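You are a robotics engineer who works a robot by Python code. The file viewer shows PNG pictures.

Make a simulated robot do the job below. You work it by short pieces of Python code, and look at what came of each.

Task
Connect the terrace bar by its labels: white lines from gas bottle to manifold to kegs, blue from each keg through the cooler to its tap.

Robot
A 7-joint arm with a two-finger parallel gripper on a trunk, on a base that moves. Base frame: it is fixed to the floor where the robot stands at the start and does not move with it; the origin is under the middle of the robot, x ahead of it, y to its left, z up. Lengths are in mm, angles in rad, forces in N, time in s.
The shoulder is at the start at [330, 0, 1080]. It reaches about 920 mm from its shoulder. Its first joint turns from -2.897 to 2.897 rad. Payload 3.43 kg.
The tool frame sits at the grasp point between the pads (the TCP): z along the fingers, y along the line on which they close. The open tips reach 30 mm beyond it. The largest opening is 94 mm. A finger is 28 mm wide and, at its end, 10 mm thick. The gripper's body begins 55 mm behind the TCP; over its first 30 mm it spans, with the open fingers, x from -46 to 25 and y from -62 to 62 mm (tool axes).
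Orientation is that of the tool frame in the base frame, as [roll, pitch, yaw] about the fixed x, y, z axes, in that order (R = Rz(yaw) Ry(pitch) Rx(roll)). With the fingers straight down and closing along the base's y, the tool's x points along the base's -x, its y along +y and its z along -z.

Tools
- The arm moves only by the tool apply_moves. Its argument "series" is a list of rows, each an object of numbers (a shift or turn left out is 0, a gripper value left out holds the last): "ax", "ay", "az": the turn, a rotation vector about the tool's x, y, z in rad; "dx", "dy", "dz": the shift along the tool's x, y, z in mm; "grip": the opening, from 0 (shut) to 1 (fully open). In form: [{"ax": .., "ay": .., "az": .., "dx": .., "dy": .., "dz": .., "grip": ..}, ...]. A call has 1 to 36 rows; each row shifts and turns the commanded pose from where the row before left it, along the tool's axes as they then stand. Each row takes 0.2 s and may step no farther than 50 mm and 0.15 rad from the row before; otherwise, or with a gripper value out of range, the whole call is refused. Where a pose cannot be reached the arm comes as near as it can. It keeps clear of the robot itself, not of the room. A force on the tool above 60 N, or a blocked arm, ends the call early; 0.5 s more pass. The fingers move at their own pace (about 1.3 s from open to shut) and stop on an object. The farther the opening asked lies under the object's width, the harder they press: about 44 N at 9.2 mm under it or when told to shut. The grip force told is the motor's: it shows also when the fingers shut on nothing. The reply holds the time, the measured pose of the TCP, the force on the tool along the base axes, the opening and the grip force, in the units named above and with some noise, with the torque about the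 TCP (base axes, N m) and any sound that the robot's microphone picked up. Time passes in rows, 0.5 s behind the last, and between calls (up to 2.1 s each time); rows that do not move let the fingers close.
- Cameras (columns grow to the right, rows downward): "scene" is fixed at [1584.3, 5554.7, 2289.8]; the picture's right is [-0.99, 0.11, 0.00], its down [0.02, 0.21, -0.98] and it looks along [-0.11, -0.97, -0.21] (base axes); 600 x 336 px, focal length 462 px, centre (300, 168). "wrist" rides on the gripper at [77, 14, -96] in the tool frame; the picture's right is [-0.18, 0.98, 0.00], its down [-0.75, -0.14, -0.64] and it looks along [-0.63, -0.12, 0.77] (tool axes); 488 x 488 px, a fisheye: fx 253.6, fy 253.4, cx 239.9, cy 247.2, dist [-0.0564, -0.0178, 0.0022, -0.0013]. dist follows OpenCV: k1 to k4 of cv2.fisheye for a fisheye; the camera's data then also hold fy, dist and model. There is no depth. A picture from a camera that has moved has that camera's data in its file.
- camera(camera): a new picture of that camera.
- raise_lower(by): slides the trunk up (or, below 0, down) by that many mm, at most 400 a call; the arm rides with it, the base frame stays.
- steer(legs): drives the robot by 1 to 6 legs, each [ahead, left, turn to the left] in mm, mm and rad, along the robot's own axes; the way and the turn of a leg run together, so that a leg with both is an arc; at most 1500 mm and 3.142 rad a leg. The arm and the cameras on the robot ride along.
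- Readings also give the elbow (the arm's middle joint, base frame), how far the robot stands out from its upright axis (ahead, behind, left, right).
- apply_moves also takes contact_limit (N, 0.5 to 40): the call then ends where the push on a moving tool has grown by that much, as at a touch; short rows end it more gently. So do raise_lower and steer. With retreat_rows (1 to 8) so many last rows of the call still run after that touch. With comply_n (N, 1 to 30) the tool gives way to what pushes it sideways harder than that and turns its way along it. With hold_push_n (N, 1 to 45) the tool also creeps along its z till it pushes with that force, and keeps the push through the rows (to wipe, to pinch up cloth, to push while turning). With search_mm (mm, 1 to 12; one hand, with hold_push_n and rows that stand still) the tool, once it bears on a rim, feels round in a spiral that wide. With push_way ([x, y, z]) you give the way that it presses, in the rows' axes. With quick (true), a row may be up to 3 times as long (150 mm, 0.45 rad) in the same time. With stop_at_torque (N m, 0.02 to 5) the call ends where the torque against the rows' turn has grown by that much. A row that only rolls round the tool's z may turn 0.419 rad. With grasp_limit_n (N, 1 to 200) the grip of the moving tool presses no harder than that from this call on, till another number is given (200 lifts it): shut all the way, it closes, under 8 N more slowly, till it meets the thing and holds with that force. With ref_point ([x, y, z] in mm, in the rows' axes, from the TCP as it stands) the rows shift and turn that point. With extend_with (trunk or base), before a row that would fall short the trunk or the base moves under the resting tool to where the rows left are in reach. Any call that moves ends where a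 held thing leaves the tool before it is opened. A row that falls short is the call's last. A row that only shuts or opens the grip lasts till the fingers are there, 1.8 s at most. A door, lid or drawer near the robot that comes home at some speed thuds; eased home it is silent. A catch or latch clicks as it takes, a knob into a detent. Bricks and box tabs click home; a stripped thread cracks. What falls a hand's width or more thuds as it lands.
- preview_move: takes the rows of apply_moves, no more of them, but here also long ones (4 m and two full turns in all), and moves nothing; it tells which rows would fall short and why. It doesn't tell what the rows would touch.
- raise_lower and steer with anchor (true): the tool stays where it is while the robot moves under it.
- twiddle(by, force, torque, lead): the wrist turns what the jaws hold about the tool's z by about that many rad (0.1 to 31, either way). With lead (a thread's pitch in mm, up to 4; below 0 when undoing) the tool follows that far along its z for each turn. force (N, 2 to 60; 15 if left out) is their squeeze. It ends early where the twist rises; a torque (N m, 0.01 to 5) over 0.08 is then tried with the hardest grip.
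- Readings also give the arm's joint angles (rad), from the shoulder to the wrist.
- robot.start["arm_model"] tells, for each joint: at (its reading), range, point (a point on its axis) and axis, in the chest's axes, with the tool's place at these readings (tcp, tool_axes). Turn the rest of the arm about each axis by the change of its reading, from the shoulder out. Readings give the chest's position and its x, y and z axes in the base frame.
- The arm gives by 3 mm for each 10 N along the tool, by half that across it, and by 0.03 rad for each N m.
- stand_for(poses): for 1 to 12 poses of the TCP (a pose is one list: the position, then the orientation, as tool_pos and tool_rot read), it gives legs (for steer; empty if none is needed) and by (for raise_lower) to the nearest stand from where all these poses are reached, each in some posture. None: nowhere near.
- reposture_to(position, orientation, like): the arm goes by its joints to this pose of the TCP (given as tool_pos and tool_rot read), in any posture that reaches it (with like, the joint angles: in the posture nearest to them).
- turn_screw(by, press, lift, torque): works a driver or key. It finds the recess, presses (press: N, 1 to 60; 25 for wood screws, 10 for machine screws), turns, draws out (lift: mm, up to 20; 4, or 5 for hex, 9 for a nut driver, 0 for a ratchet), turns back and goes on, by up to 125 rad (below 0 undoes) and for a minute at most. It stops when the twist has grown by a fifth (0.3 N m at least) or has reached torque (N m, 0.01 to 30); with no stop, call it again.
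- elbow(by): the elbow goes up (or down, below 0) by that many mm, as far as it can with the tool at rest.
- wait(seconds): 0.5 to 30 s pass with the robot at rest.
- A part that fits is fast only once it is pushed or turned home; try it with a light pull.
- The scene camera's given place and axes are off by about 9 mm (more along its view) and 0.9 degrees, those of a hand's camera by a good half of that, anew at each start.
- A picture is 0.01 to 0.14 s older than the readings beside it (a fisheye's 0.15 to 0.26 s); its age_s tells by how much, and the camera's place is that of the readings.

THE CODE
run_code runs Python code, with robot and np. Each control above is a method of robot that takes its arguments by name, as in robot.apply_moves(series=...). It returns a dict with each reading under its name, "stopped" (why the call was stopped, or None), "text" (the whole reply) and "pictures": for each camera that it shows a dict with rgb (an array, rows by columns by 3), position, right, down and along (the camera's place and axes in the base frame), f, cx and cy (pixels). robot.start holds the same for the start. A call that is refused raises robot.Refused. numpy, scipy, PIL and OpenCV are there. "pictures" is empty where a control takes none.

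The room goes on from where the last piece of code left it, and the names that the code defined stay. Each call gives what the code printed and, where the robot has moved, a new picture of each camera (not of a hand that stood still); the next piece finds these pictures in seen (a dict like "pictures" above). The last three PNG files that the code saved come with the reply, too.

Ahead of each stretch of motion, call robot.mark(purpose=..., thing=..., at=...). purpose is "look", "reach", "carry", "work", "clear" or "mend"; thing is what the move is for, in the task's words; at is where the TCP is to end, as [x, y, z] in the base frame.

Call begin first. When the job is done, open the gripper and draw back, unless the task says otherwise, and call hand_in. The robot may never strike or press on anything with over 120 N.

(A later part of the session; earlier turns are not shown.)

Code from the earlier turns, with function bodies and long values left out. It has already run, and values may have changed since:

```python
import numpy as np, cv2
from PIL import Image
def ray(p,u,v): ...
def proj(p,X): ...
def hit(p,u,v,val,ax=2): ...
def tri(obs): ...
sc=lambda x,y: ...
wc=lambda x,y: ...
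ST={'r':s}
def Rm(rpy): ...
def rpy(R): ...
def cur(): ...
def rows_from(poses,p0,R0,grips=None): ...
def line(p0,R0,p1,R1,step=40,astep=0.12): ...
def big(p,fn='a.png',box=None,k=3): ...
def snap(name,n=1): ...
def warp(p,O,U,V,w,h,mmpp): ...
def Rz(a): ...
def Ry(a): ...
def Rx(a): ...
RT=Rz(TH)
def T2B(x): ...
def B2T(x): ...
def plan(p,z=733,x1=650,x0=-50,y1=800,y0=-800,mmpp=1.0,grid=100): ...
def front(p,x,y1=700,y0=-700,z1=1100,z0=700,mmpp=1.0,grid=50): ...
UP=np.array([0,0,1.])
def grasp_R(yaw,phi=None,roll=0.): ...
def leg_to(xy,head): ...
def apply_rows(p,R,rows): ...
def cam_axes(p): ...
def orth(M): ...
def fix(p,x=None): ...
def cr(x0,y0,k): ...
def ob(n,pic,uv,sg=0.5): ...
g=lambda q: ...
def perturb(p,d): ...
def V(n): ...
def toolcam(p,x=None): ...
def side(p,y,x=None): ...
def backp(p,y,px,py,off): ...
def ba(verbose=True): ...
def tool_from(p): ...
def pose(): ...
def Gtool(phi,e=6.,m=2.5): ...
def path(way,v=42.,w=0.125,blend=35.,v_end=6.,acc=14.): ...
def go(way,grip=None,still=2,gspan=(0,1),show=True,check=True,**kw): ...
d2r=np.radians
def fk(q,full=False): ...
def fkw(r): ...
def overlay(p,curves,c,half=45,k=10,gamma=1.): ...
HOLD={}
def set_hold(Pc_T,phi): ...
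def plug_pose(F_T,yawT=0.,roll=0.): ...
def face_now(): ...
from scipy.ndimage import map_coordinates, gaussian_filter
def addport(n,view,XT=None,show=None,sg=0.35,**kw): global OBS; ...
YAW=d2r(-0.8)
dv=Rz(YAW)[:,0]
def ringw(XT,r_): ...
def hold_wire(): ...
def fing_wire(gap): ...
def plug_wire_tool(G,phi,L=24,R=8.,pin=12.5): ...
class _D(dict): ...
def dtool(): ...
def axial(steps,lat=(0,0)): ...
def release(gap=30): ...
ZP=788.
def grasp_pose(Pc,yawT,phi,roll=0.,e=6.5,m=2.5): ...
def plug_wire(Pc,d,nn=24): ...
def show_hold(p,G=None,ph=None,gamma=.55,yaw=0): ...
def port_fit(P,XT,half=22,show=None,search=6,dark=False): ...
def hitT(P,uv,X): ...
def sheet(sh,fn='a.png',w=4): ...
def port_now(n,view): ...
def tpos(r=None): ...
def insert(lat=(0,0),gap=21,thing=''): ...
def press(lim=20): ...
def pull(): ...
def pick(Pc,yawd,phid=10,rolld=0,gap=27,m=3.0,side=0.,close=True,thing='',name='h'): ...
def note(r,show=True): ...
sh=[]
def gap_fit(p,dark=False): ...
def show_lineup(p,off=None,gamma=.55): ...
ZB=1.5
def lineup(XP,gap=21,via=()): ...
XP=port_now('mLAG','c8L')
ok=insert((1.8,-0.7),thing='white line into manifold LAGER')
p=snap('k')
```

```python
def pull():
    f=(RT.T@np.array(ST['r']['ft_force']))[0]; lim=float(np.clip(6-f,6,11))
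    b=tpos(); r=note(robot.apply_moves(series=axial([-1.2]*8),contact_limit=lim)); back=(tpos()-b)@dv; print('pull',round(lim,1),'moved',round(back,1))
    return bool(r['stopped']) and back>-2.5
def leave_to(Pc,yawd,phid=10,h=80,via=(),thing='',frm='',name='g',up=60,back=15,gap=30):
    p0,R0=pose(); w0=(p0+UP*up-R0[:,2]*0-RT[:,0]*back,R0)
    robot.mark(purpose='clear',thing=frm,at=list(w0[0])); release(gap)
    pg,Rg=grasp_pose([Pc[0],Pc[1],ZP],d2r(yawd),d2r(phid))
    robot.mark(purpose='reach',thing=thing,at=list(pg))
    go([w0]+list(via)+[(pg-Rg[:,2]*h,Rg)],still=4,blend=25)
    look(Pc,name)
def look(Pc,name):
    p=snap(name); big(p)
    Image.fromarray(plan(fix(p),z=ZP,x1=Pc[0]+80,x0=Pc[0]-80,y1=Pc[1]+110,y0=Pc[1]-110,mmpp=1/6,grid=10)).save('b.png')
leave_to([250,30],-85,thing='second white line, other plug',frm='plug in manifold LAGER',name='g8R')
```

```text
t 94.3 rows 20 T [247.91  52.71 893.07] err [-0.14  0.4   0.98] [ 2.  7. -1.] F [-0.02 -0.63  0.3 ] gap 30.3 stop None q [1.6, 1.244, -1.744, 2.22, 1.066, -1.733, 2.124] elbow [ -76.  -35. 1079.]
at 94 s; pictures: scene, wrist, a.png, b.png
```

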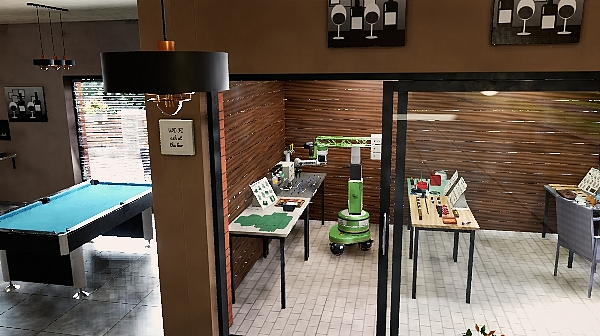

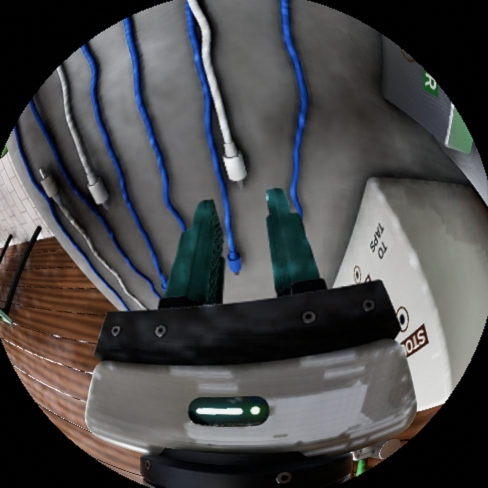

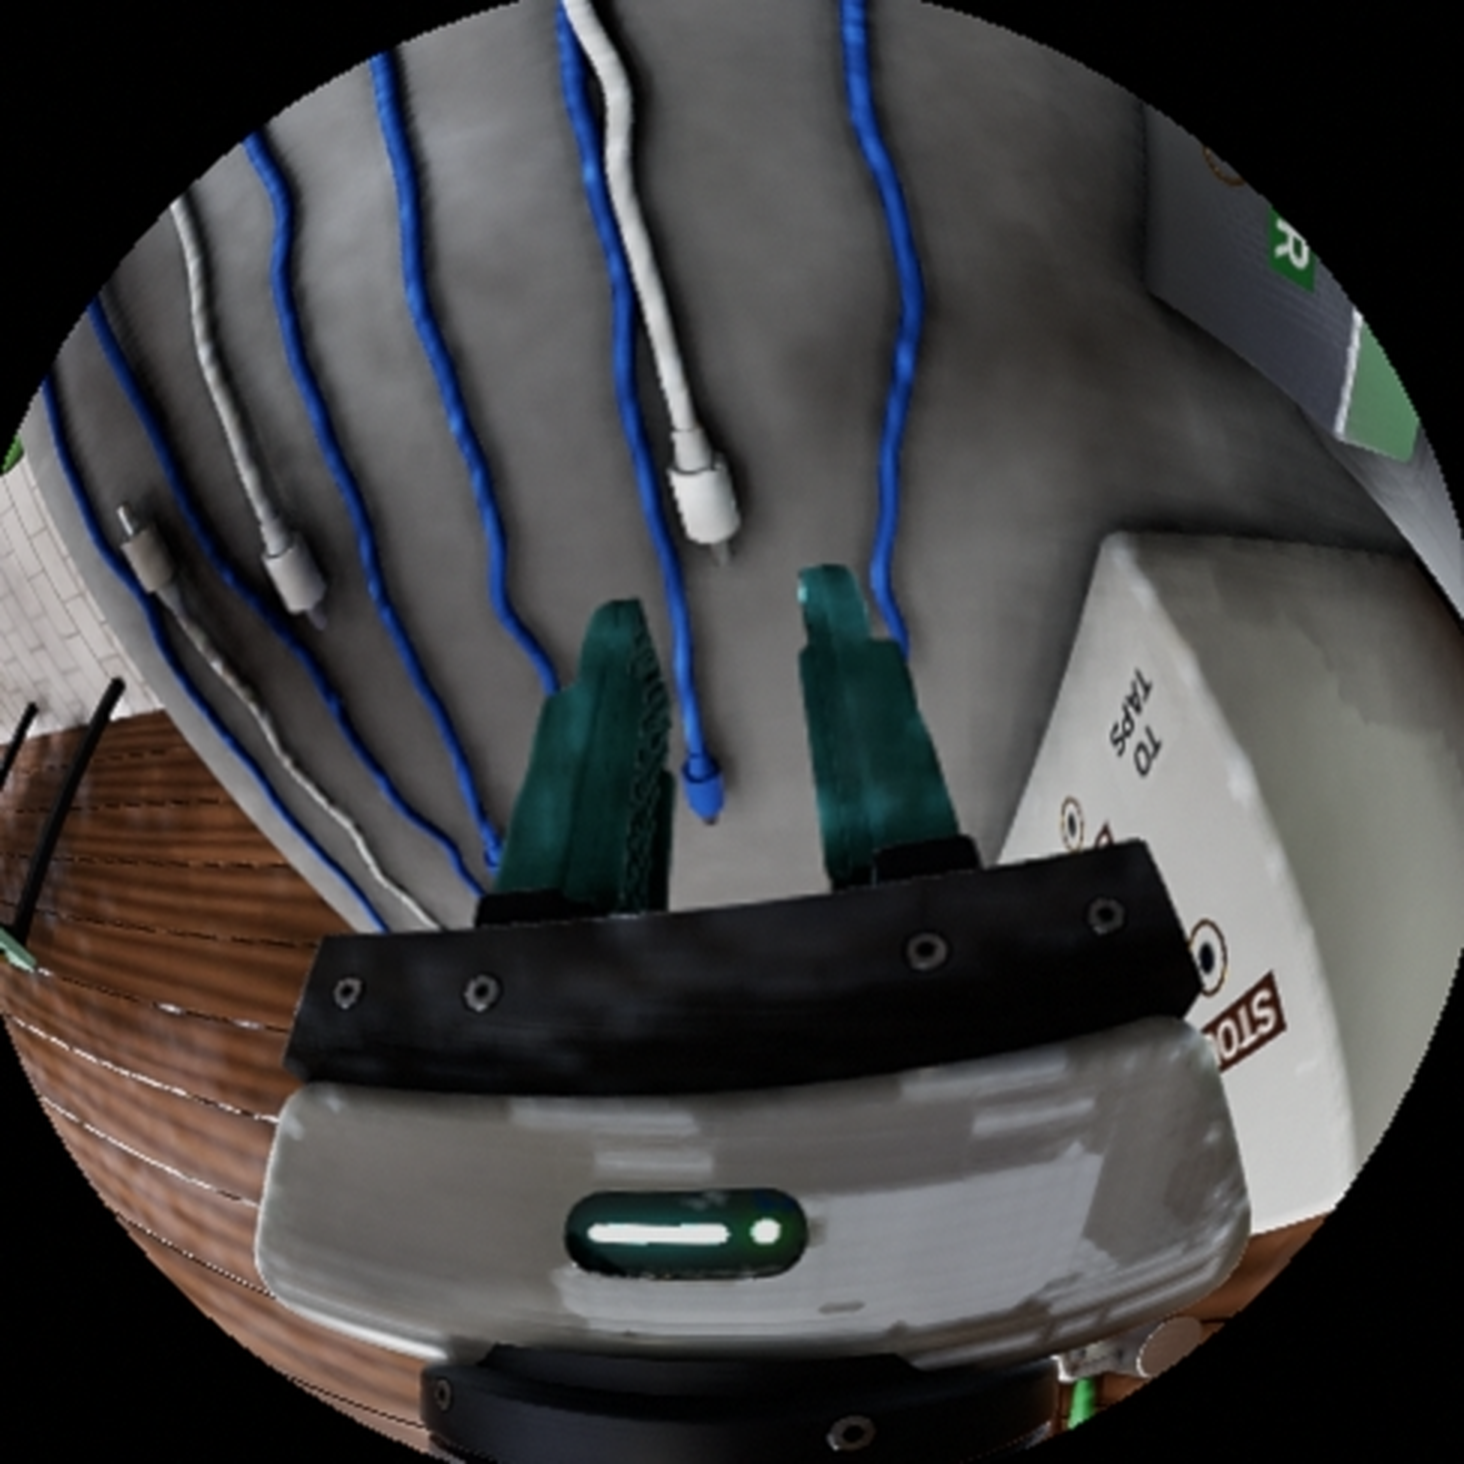

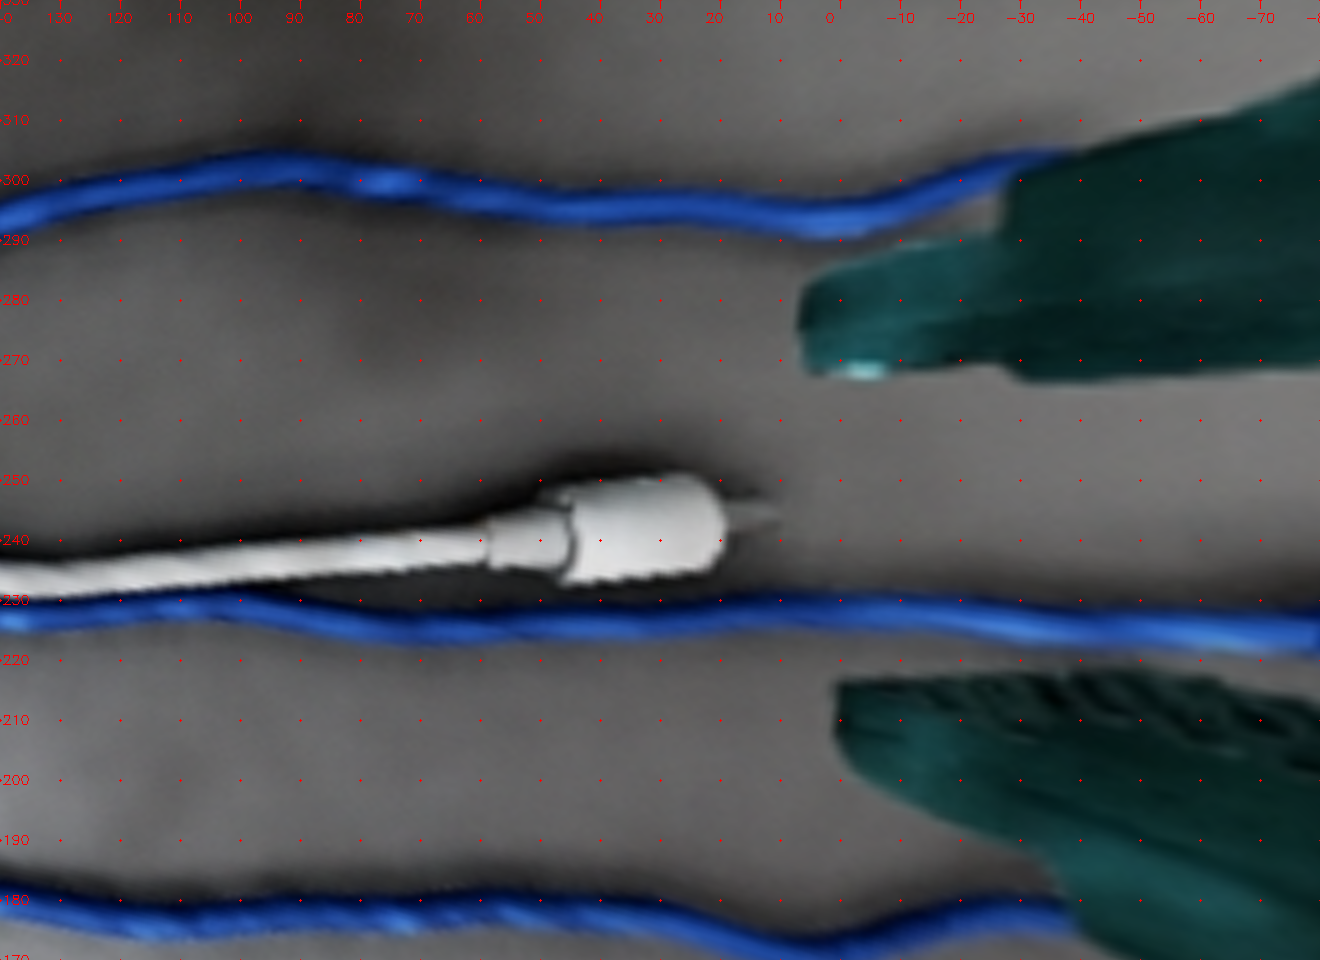

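```python
def pick(Pc,yawd,phid=10,rolld=0,gap=27,m=3.0,side=0.,side0=None,close=True,thing='',name='h',dyaw=0.):
    ph=d2r(phid); yaw=d2r(yawd); n_=Rz(yaw)[:,1]; e=7.3-abs(rolld)*0.35
    pg,Rg=grasp_pose(np.array([Pc[0],Pc[1],ZP])+side*n_,yaw+d2r(dyaw),ph,roll=d2r(rolld),e=e,m=m)
    robot.mark(purpose='reach',thing=thing,at=list(pg))
    p0,R0=pose(); s0=RT@n_*(0 if side0 is None else side0-side); h=6 if side0 is None else 8
    way=[(p0,R0)]+([(pg+s0+UP*24,Rg)] if p0[2]-pg[2]>35 else [])+[(pg+s0+UP*h,Rg)]
    ps=path(way,v=12,acc=4,v_end=3,w=0.06,blend=8)
    if side0 is not None:
        k=int(np.ceil(np.linalg.norm(s0)/3)); ps+=[(pg+s0*(1-(i+1)/k)+UP*h,Rg) for i in range(k)]+[(pg+UP*(h-1),Rg)]
    ps+=[(pg+UP*(6-1.7*i),Rg) for i in range(1,7)]
    r=note(robot.apply_moves(series=rows_from(ps,p0,R0,[gap/94]*len(ps)),contact_limit=3),False)
    pc,Rc=pose(); dz=(pc-pg)[2]; print('touch',bool(r['stopped']),'off plan',RT.T@(pc-pg),'F',RT.T@np.array(r['ft_force']))
    HOLD.update(G=Gtool(ph,e-0.3,m),phi=ph)
    p=snap(name+'_open'); ims=[show_hold(p)]
    if close and dz<3.2:
        r=note(robot.apply_moves(series=[{'grip':0.},{'dx':0.},{'dx':0.}])); p=snap(name); ims.append(show_hold(p))
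    Image.fromarray(np.hstack(ims)).save('a.png')
pick([242,36.5],-84,gap=25,side=10.5,side0=1.5,dyaw=2,thing='second white line, other plug',name='h8R')
```

```text
>> ['stopped in row 16']
touch True off plan [-2.29 -3.11  5.31] F [-0.12  0.07  0.7 ]
at 99 s; pictures: scene, wrist, a.png
```

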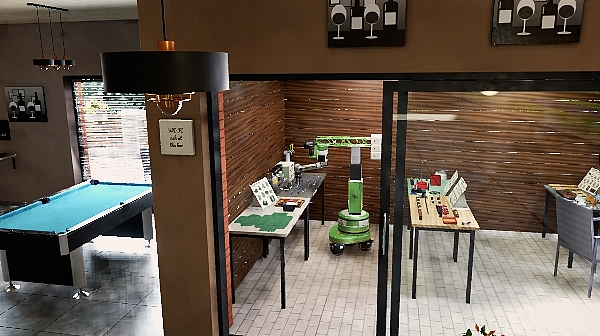

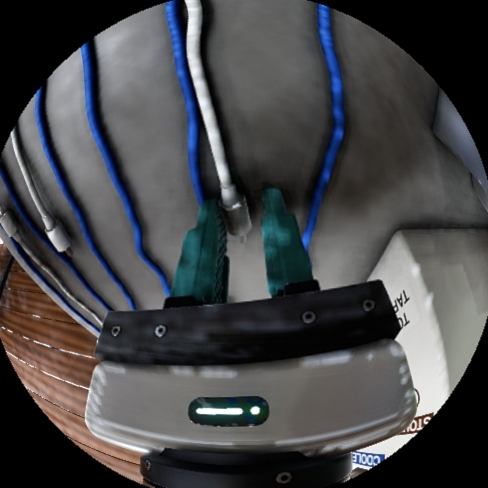

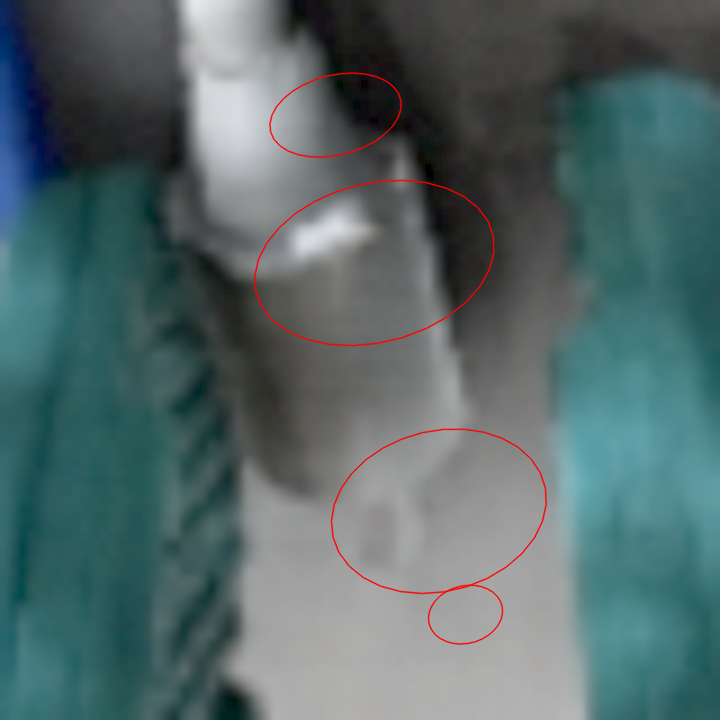

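```python
def redown(fwd=0.,left=0.,lift=2.,drop=9.,name='h',close=True,expect=None):
    d=dtool();u=np.array([-np.sin(HOLD['phi']),0,-np.cos(HOLD['phi'])]);Y=np.array([0,1.,0]); z0=pose()[0][2]
    k=max(1,int(np.ceil(np.hypot(fwd,left)/3))); vs=[u*lift]+[(d*fwd+Y*left)/k]*k+[-u*1.7]*int(np.ceil((drop+lift)/1.7))
    r=note(robot.apply_moves(series=[dict(dx=float(v[0]),dy=float(v[1]),dz=float(v[2])) for v in vs],contact_limit=3))
    pc,Rc=pose(); low=min(B2T(pc+Rc@np.array([13,y,30]))[2] for y in(-20,20)); print('sank',z0-pc[2],'lowest corner',low)
    p=snap(name+'_open'); ims=[show_hold(p)]
    if close and low<783:
        r=note(robot.apply_moves(series=[{'grip':0.},{'dx':0.},{'dx':0.}])); p=snap(name); ims.append(show_hold(p))
    Image.fromarray(np.hstack(ims)).save('a.png')
robot.mark(purpose='mend',thing='second white line, other plug',at=list(pose()[0]+RT@np.array([5,2,-5.])))
redown(fwd=-2.0,left=5.5,name='h8R')
```

```text
t 101.8 T [254.51  48.64 812.2 ] F [ 0.54 -0.05  1.5 ] gap 25.3 0.1 ['stopped in row 9:']
sank 5.527275301781742 lowest corner 780.4672245405919
t 103.2 T [254.42  47.88 812.9 ] F [0.88 0.89 0.5 ] gap 13.4 44.0 []
at 103 s; pictures: scene, wrist, a.png
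```

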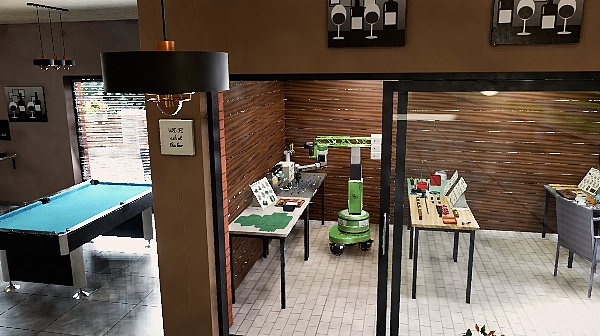

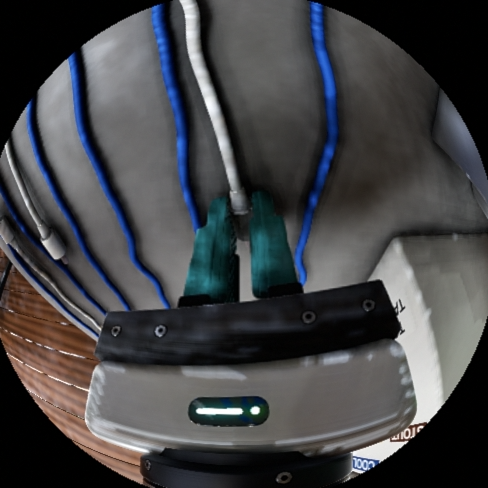

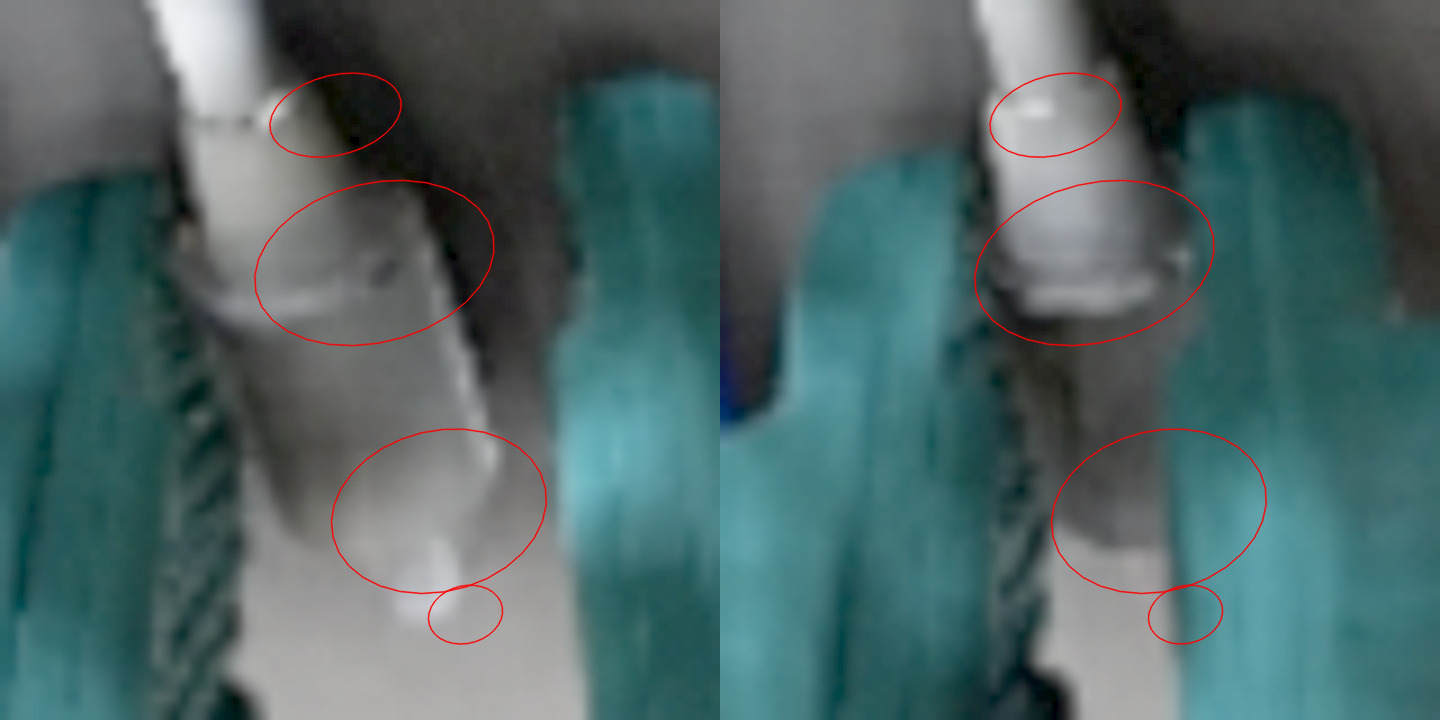

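```python
HOLD.update(G=Gtool(d2r(10),7,0.5))
robot.mark(purpose='carry',thing='white line to the lager keg GAS port',at=list(plug_pose([460,461,1001],YAW)[0]))
go([plug_pose([262,60,845],d2r(-80)),plug_pose([335,260,975],d2r(-35)),plug_pose([400,375,1005],d2r(-5)),plug_pose([428,412,1005],YAW)],still=4)
p=snap('c8R'); big(p,'b.png')
def port_fit(P,XT,half=22,show=None,search=6,dark=False):
    m=0.25;n=int(2*half/m)+1;c=n//2
    im=warp(P,T2B([XT[0],XT[1]+half,XT[2]+half]),-RT[:,1],[0,0,-1],n,n,m).astype(float)
    gr=gaussian_filter(im.mean(2),1); br=gaussian_filter(np.clip(np.minimum(im[...,0]-im[...,2],2*(im[...,1]-im[...,2])),0,None),1.5); br/=max(np.percentile(br,95),10); t=np.linspace(0,2*np.pi,72,endpoint=False)
    circ=lambda I,a,b,q:map_coordinates(I,[c+(b+q*np.sin(t))/m,c+(a+q*np.cos(t))/m],order=1,mode='nearest')
    def ring(a,b,r_): return np.mean(np.tanh(circ(br,a,b,r_)-0.5*(circ(br,a,b,r_-3.5)+circ(br,a,b,r_+3.5))))
    def hole(a,b): return (circ(gr,a,b,6.5).mean()+circ(gr,a,b,5).mean()-circ(gr,a,b,1.5).mean()-circ(gr,a,b,3).mean())/(2*gr.mean())
    from scipy.optimize import minimize
    gs=np.arange(-search,search+.1,1)
    if dark:
        b0=max((ring(a,b,10.8),a,b,10.8) for a in gs for b in gs); x0=np.array(b0[1:])
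        o=minimize(lambda z:-ring(*z),x0,method='Nelder-Mead',options=dict(xatol=.02,fatol=1e-6,initial_simplex=np.vstack([x0,x0+np.eye(3)*.7]))); a,b,r_=o.x
    else:
        b0=max((hole(a,b)+ring(a,b,10.7),a,b) for a in gs for b in gs); x0=np.array(b0[1:])
        o=minimize(lambda z:-hole(*z),x0,method='Nelder-Mead',options=dict(xatol=.02,fatol=1e-6,initial_simplex=np.vstack([x0,x0+np.eye(2)*.7]))); a,b=o.x
        r_=max((ring(a,b,q),q) for q in np.arange(8,14,.05))[1]
    X=np.array([XT[0],XT[1]-a,XT[2]-b])
    if show is not None:
        v=cv2.resize(np.clip(255*(np.clip(im,0,255)/255)**.7,0,255).astype(np.uint8),None,fx=2,fy=2,interpolation=cv2.INTER_CUBIC)
        cc=(int((c+a/m+.5)*2*16-8),int((c+b/m+.5)*2*16-8)); cv2.circle(v,cc,int(r_/m*2*16),(255,0,0),1,cv2.LINE_AA,4); cv2.circle(v,cc,32,(255,0,0),-1,cv2.LINE_AA,4); show.append(v)
    return proj(P,T2B(X)),X,r_,-o.fun
sh=[]
for n in('lagGAS','stoGAS','stoOUT'): addport(n,'c8R',show=sh,dark=True)
for n in('lagGAS','lagOUT','stoGAS','stoOUT','cidGAS'): addport(n,'c10R',dark=True,sg=0.5)
Image.fromarray(np.hstack([show_hold(p),np.vstack([cv2.resize(s_,(240,240)) for s_ in sh])])).save('a.png')
x,DV,PT=ba(['lagGAS','lagOUT','stoGAS','stoOUT'])
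```

```text
t 107.3 rows 20 T [ 409.98  411.85 1030.19] err [ 0.49 -0.41  0.38] [-1. -6. -0.] F [-0.69 -0.83 -0.8 ] gap 13.4 stop None q [0.689, 1.503, -1.489, 2.028, 1.37, -1.635, 1.358] elbow [ 207.  114. 1182.]
lagGAS c8R [ 460.18  459.75 1001.62] r 10.39 score 0.822
stoGAS c8R [ 460.25  303.41 1000.36] r 10.51 score 0.781
stoOUT c8R [ 456.45  252.88 1002.86] r 10.32 score 0.719
lagGAS c10R [ 460.18  460.75 1001.66] r 10.16 score 0.662
lagOUT c10R [ 460.08  407.08 1001.18] r 10.38 score 0.675
stoGAS c10R [ 460.25  303.88 1000.21] r 10.48 score 0.59
stoOUT c10R [ 456.45  254.74 1002.28] r 10.16 score 0.504
cidGAS c10R [ 455.    155.09 1002.17] r 10.06 score 0.283
cost 53.2 x [-0.0096, -0.0109, 0.0069, -0.2016, -1.6074, -5.3054] zp [788.27  13.38  29.38] fing [ 0.8  0.5  0.2 -1.   0.7 -0.6  1.   0.3 -0.9  0.4 -1.  -1.2]
c10L [-0.8  0.6  1.1] [-0.7  0.9 -0.7]
c10R [-0.4  0.5  0.2] [-0.7  0.2  0.2]
c8L [ 0.1 -0.1  0.1] [ 0.5  0.8 -0. ]
c8R [ 0.4 -0.  -0. ] [-0.   0.6 -0.3]
g10L [ 0.6  0.  -0.8] [ 0.5 -1.1 -0.2]
g10Lb [-0.2 -0.1 -0.2] [ 0.6 -1.8  0.3]
g10R [ 0.8 -0.8 -0.3] [ 0.7  1.1 -0.1]
g8L [ 0.  0. -0.] [-0. -0.  0.]
i10L [-0.5  0.2 -0.8] [-1.4 -0.1  0.6]
start [ 0.6 -0.2  0.5] [0.7 1.1 0.4]
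v1 [ 9.8 20.1  3.8] [-3.7  1.2  1.9]
v2b [-0.7 -0.2 -1.3] [ 0.9 -1.6 -0.6]
v3 [ 1.3 -0.1  0.3] [-0.8 -0.2  0. ]
lagGAS [ 459.74  460.34 1001.62] [('v1', [0.0, -0.2]), ('v2b', [-0.2, -0.1]), ('c8R', [0.0, 0.0]), ('c10R', [-0.1, -0.1])]
lagOUT [ 459.3   406.84 1001.52] [('v1', [0.4, 0.3]), ('v2b', [-0.2, -0.2]), ('c10R', [-0.0, 0.0])]
stoGAS [ 458.15  305.47 1001.54] [('v1', [0.1, -0.6]), ('c10L', [0.2, 0.1]), ('c8R', [-0.0, 0.1]), ('c10R', [-0.0, 0.1])]
stoOUT [ 456.85  252.54 1001.87] [('g10L', [-0.2, 0.1]), ('c10L', [-0.1, 0.3]), ('c8R', [0.0, -0.1]), ('c10R', [0.1, 0.0])]
at 107 s; pictures: scene, wrist, b.png, a.png
```

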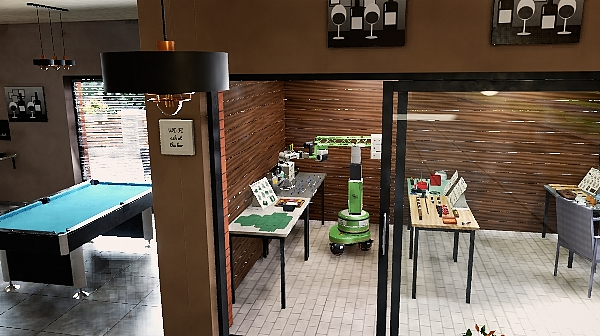

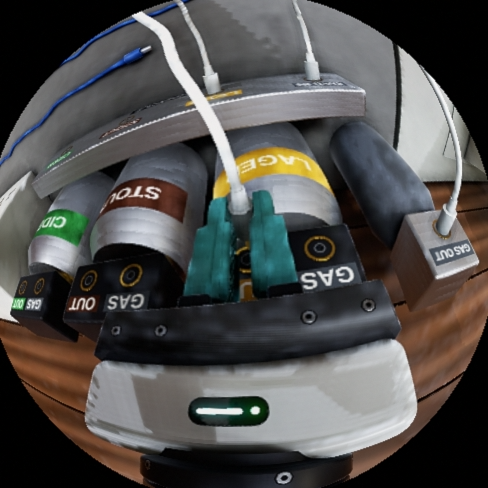

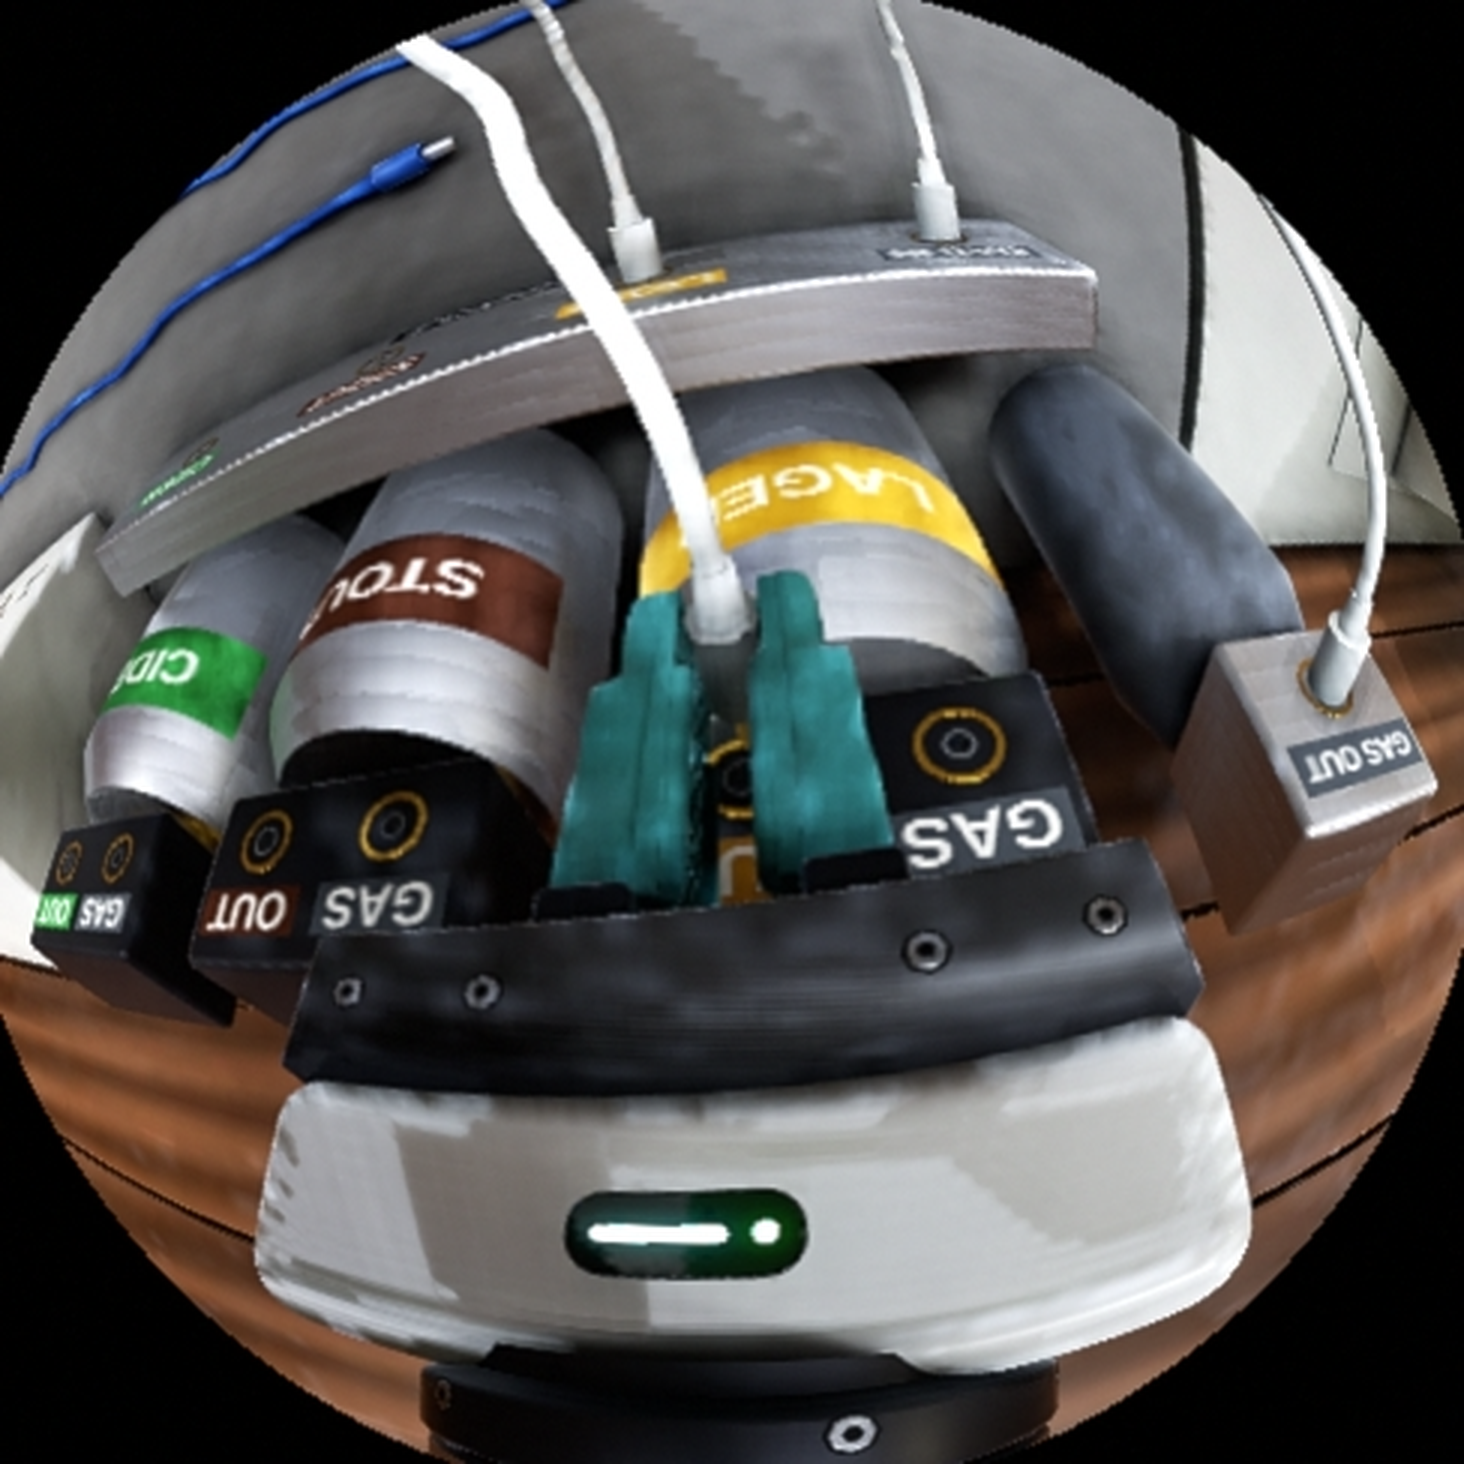

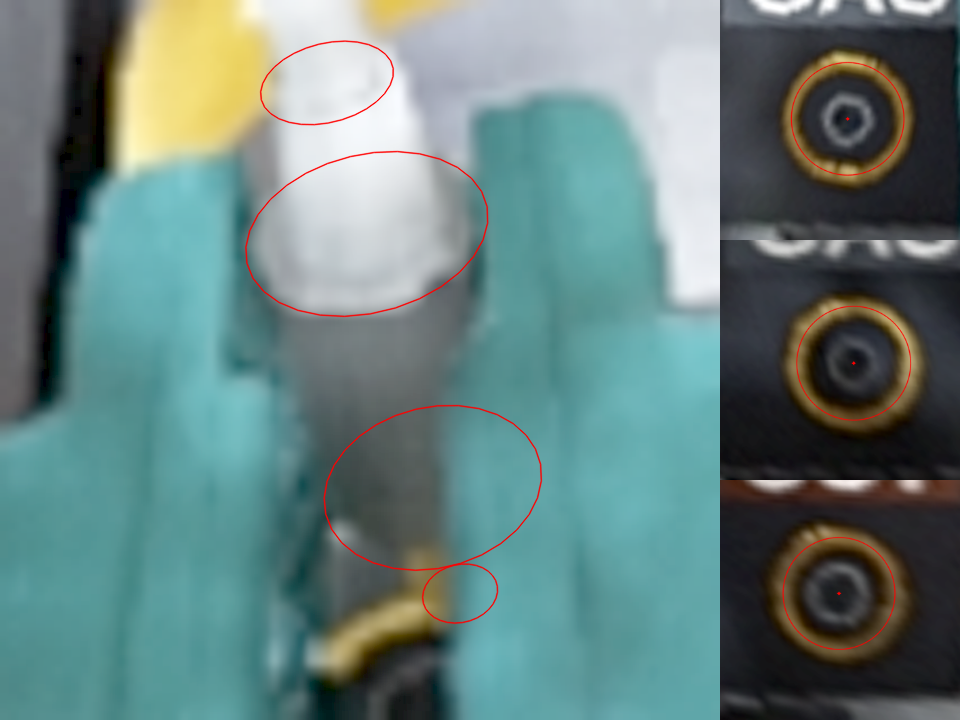

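```python
def plug_in(n,view,thing,via=()):
    XP=port_now(n,view); print(XP); off=lineup(XP,via=via)
    if np.abs(off).max()>3: print('large offset'); return False
    ok=insert(tuple(0.7*off),thing=thing); print('OK' if ok else 'NOT OK')
    p=snap('k'); Image.fromarray(show_hold(p)).save('b.png'); return ok
ok=plug_in('lagGAS','c8R','white line into the lager keg GAS port')
```

```text
[ 459.96  459.72 1001.87]
t 109.0 rows 8 T [ 419.28  460.78 1028.68] err [-1.17  0.5   0.51] [-1.  6. -2.] F [-0.14 -0.57 -0.2 ] gap 13.4 stop None q [0.559, 1.499, -1.485, 1.937, 1.365, -1.648, 1.395] elbow [ 226.  158. 1186.]
offset left,up [1.25 1.  ]
t 110.7 T [ 436.52  462.61 1029.  ] F [-5.31 -2.13 -1.3 ] gap 13.4 43.8 []
advance 18.7
t 112.9 T [ 440.55  461.74 1027.5 ] F [-4.99 -2.86  0.6 ] gap 13.4 43.5 ['heard: snap', 'stopped in row 9:']
advance [22.8  2.1  0.8]
t 114.8 T [ 437.26  461.9  1027.9 ] F [-1.47 -0.65 -0.6 ] gap 13.4 43.7 ['stopped in row 7:']
pull 11.0 moved -3.3
NOT OK
at 115 s; pictures: scene, wrist, a.png, b.png
```

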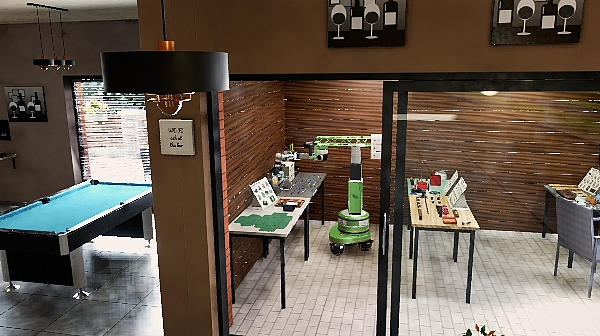

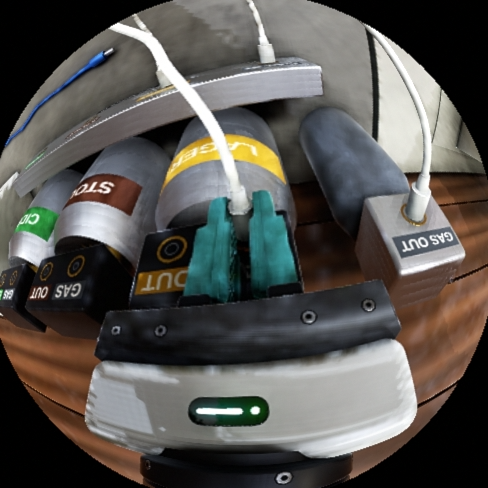

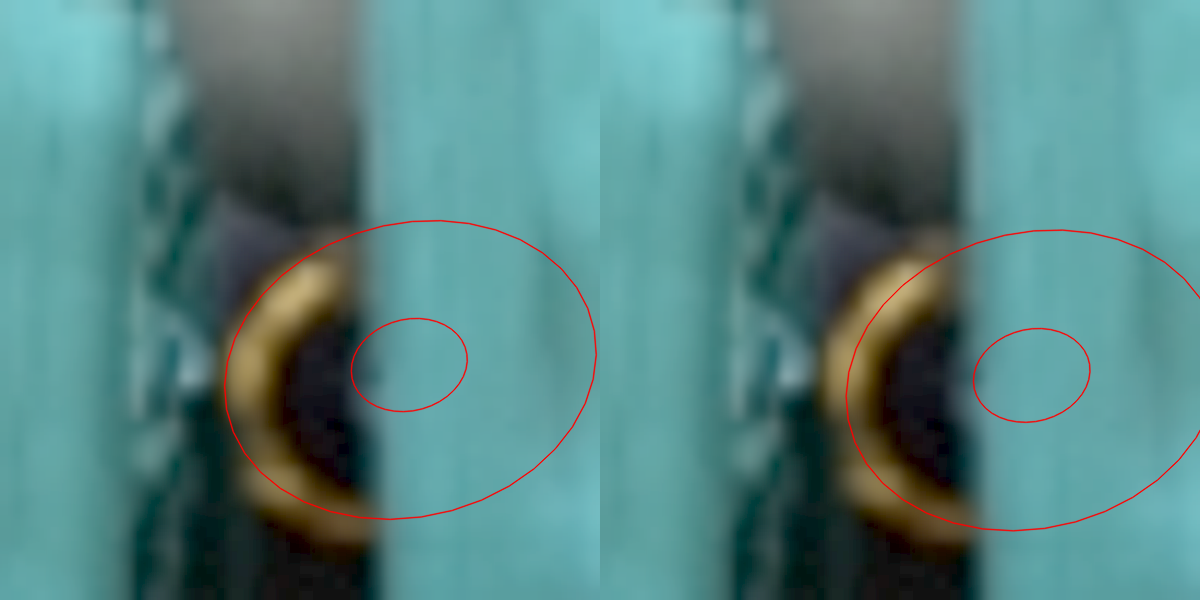

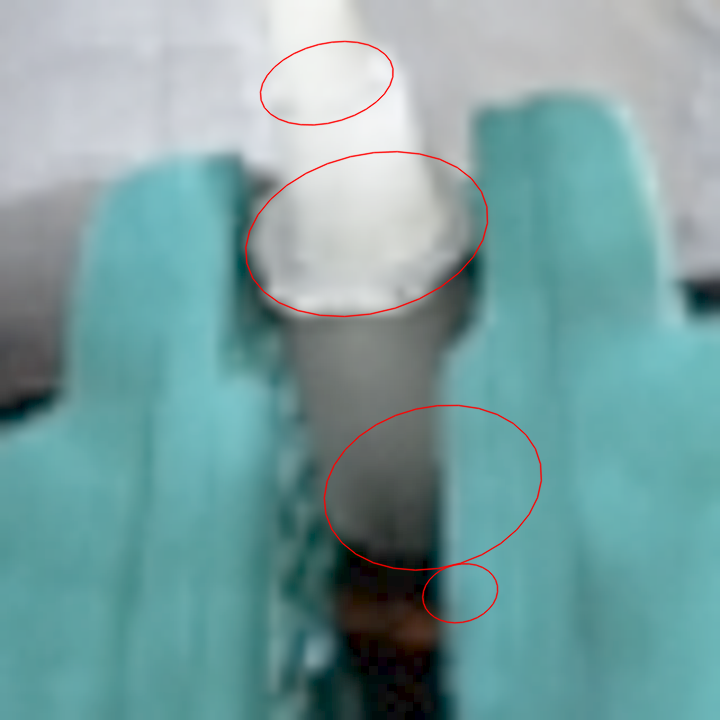

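```python
robot.mark(purpose='mend',thing='white line into the lager keg GAS port',at=list(pose()[0]-RT[:,0]*13))
b=tpos()
r=note(robot.apply_moves(series=axial([-1.5]*4,(-0.4,0)))); print(tpos()-b)
r=note(robot.apply_moves(series=axial([-3,-3,-2,0,0,0]))); print(tpos()-b)
p=snap('i'); print(face_now()-HOLD['XP'])
Image.fromarray(show_hold(p)).save('b.png')
gapn=21+((HOLD['a']-tpos())@dv); print(gapn)
HOLD['port_tool']=HOLD['port_tool']+dtool()*(gapn-21); off=gap_fit(p); print(off); Image.fromarray(show_lineup(p,off)).save('a.png')
```

```text
t 116.0 T [ 432.88  461.51 1028.2 ] F [ 2.62  1.   -1.7 ] gap 13.4 43.5 []
[-4.38 -0.38  0.3 ]
t 117.5 T [ 423.89  462.25 1027.5 ] F [-0.4  -0.75  0.9 ] gap 13.4 43.6 ['heard: pop']
[-13.37   0.35  -0.4 ]
[-16.09   2.45   3.57]
14.9206005160917
[ 0.25 -0.25]
at 120 s; pictures: scene, wrist, b.png, a.png
```

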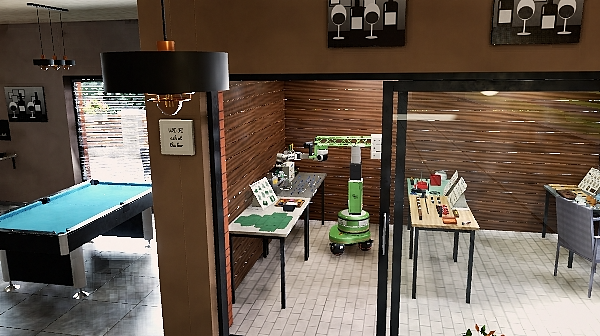

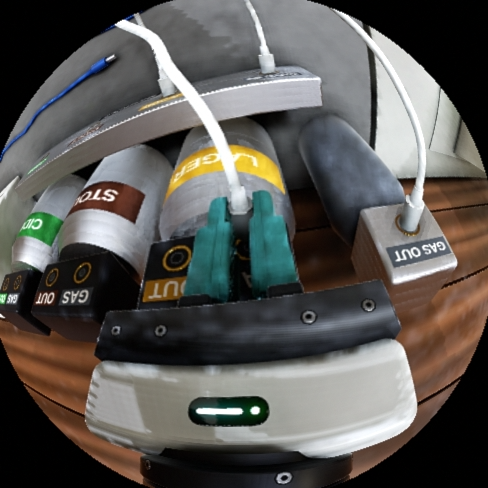

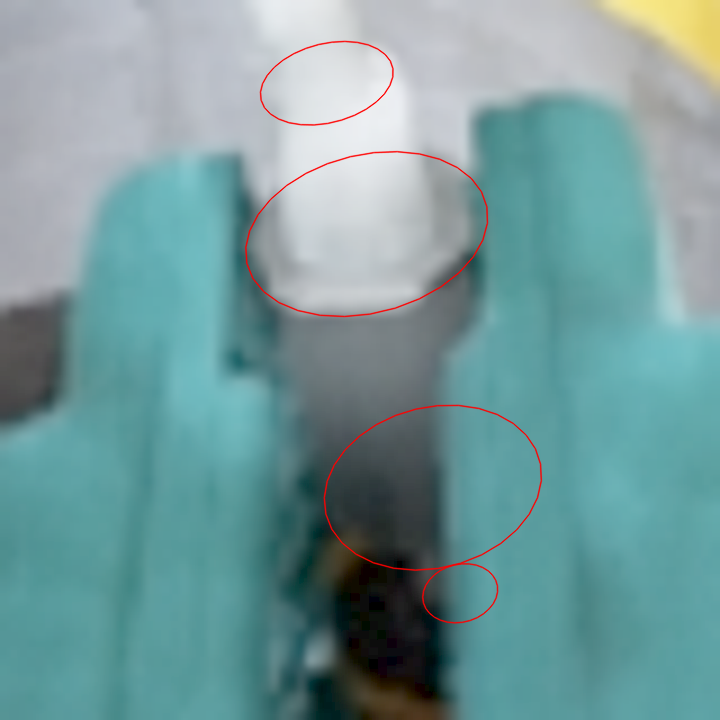

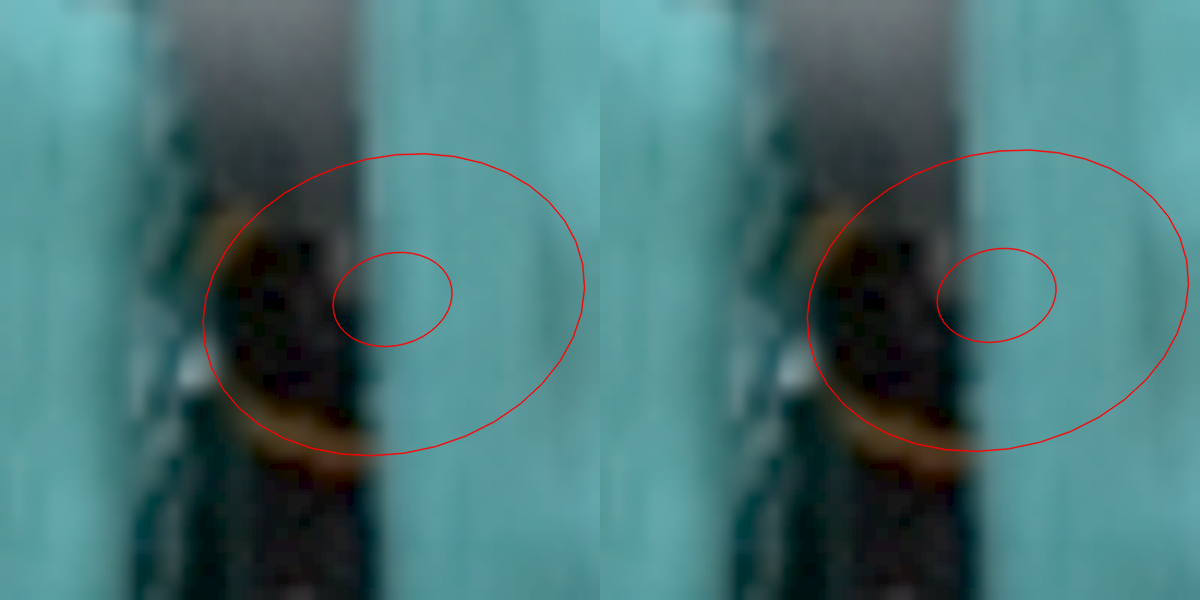

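```python
def pull(net=3.2):
    f=(RT.T@np.array(ST['r']['ft_force']))[0]; lim=float(np.clip(net-f,3,8))
    b=tpos(); pa=snap('home'); r=note(robot.apply_moves(series=axial([-0.7]*9),contact_limit=lim)); back=(tpos()-b)@dv; pb=snap('pulled')
    print('pull',round(lim,1),'moved',round(back,1))
    Image.fromarray(np.hstack([show_hold(pa),show_hold(pb)])).save('b.png')
    return bool(r['stopped']) and back>-1.3
robot.mark(purpose='work',thing='white line into the lager keg GAS port',at=list(pose()[0]+RT[:,0]*16))
r=note(robot.apply_moves(series=axial([2,2,2,2]+[1.5]*11),contact_limit=20)); print(tpos()-HOLD['a'])
if 'snap' in r['text']: print(pull())
```

```text
t 127.2 T [ 440.07  460.55 1028.  ] F [-3.67  0.04 -2.  ] gap 13.4 44.2 ['heard: snap', 'stopped in row 15']
[22.3   0.88  1.3 ]
t 129.1 T [ 439.5   460.69 1027.5 ] F [-0.49 -0.46 -2.5 ] gap 13.4 43.5 ['stopped in row 7:']
pull 6.9 moved -0.6
True
at 129 s; pictures: scene, wrist, b.png
```

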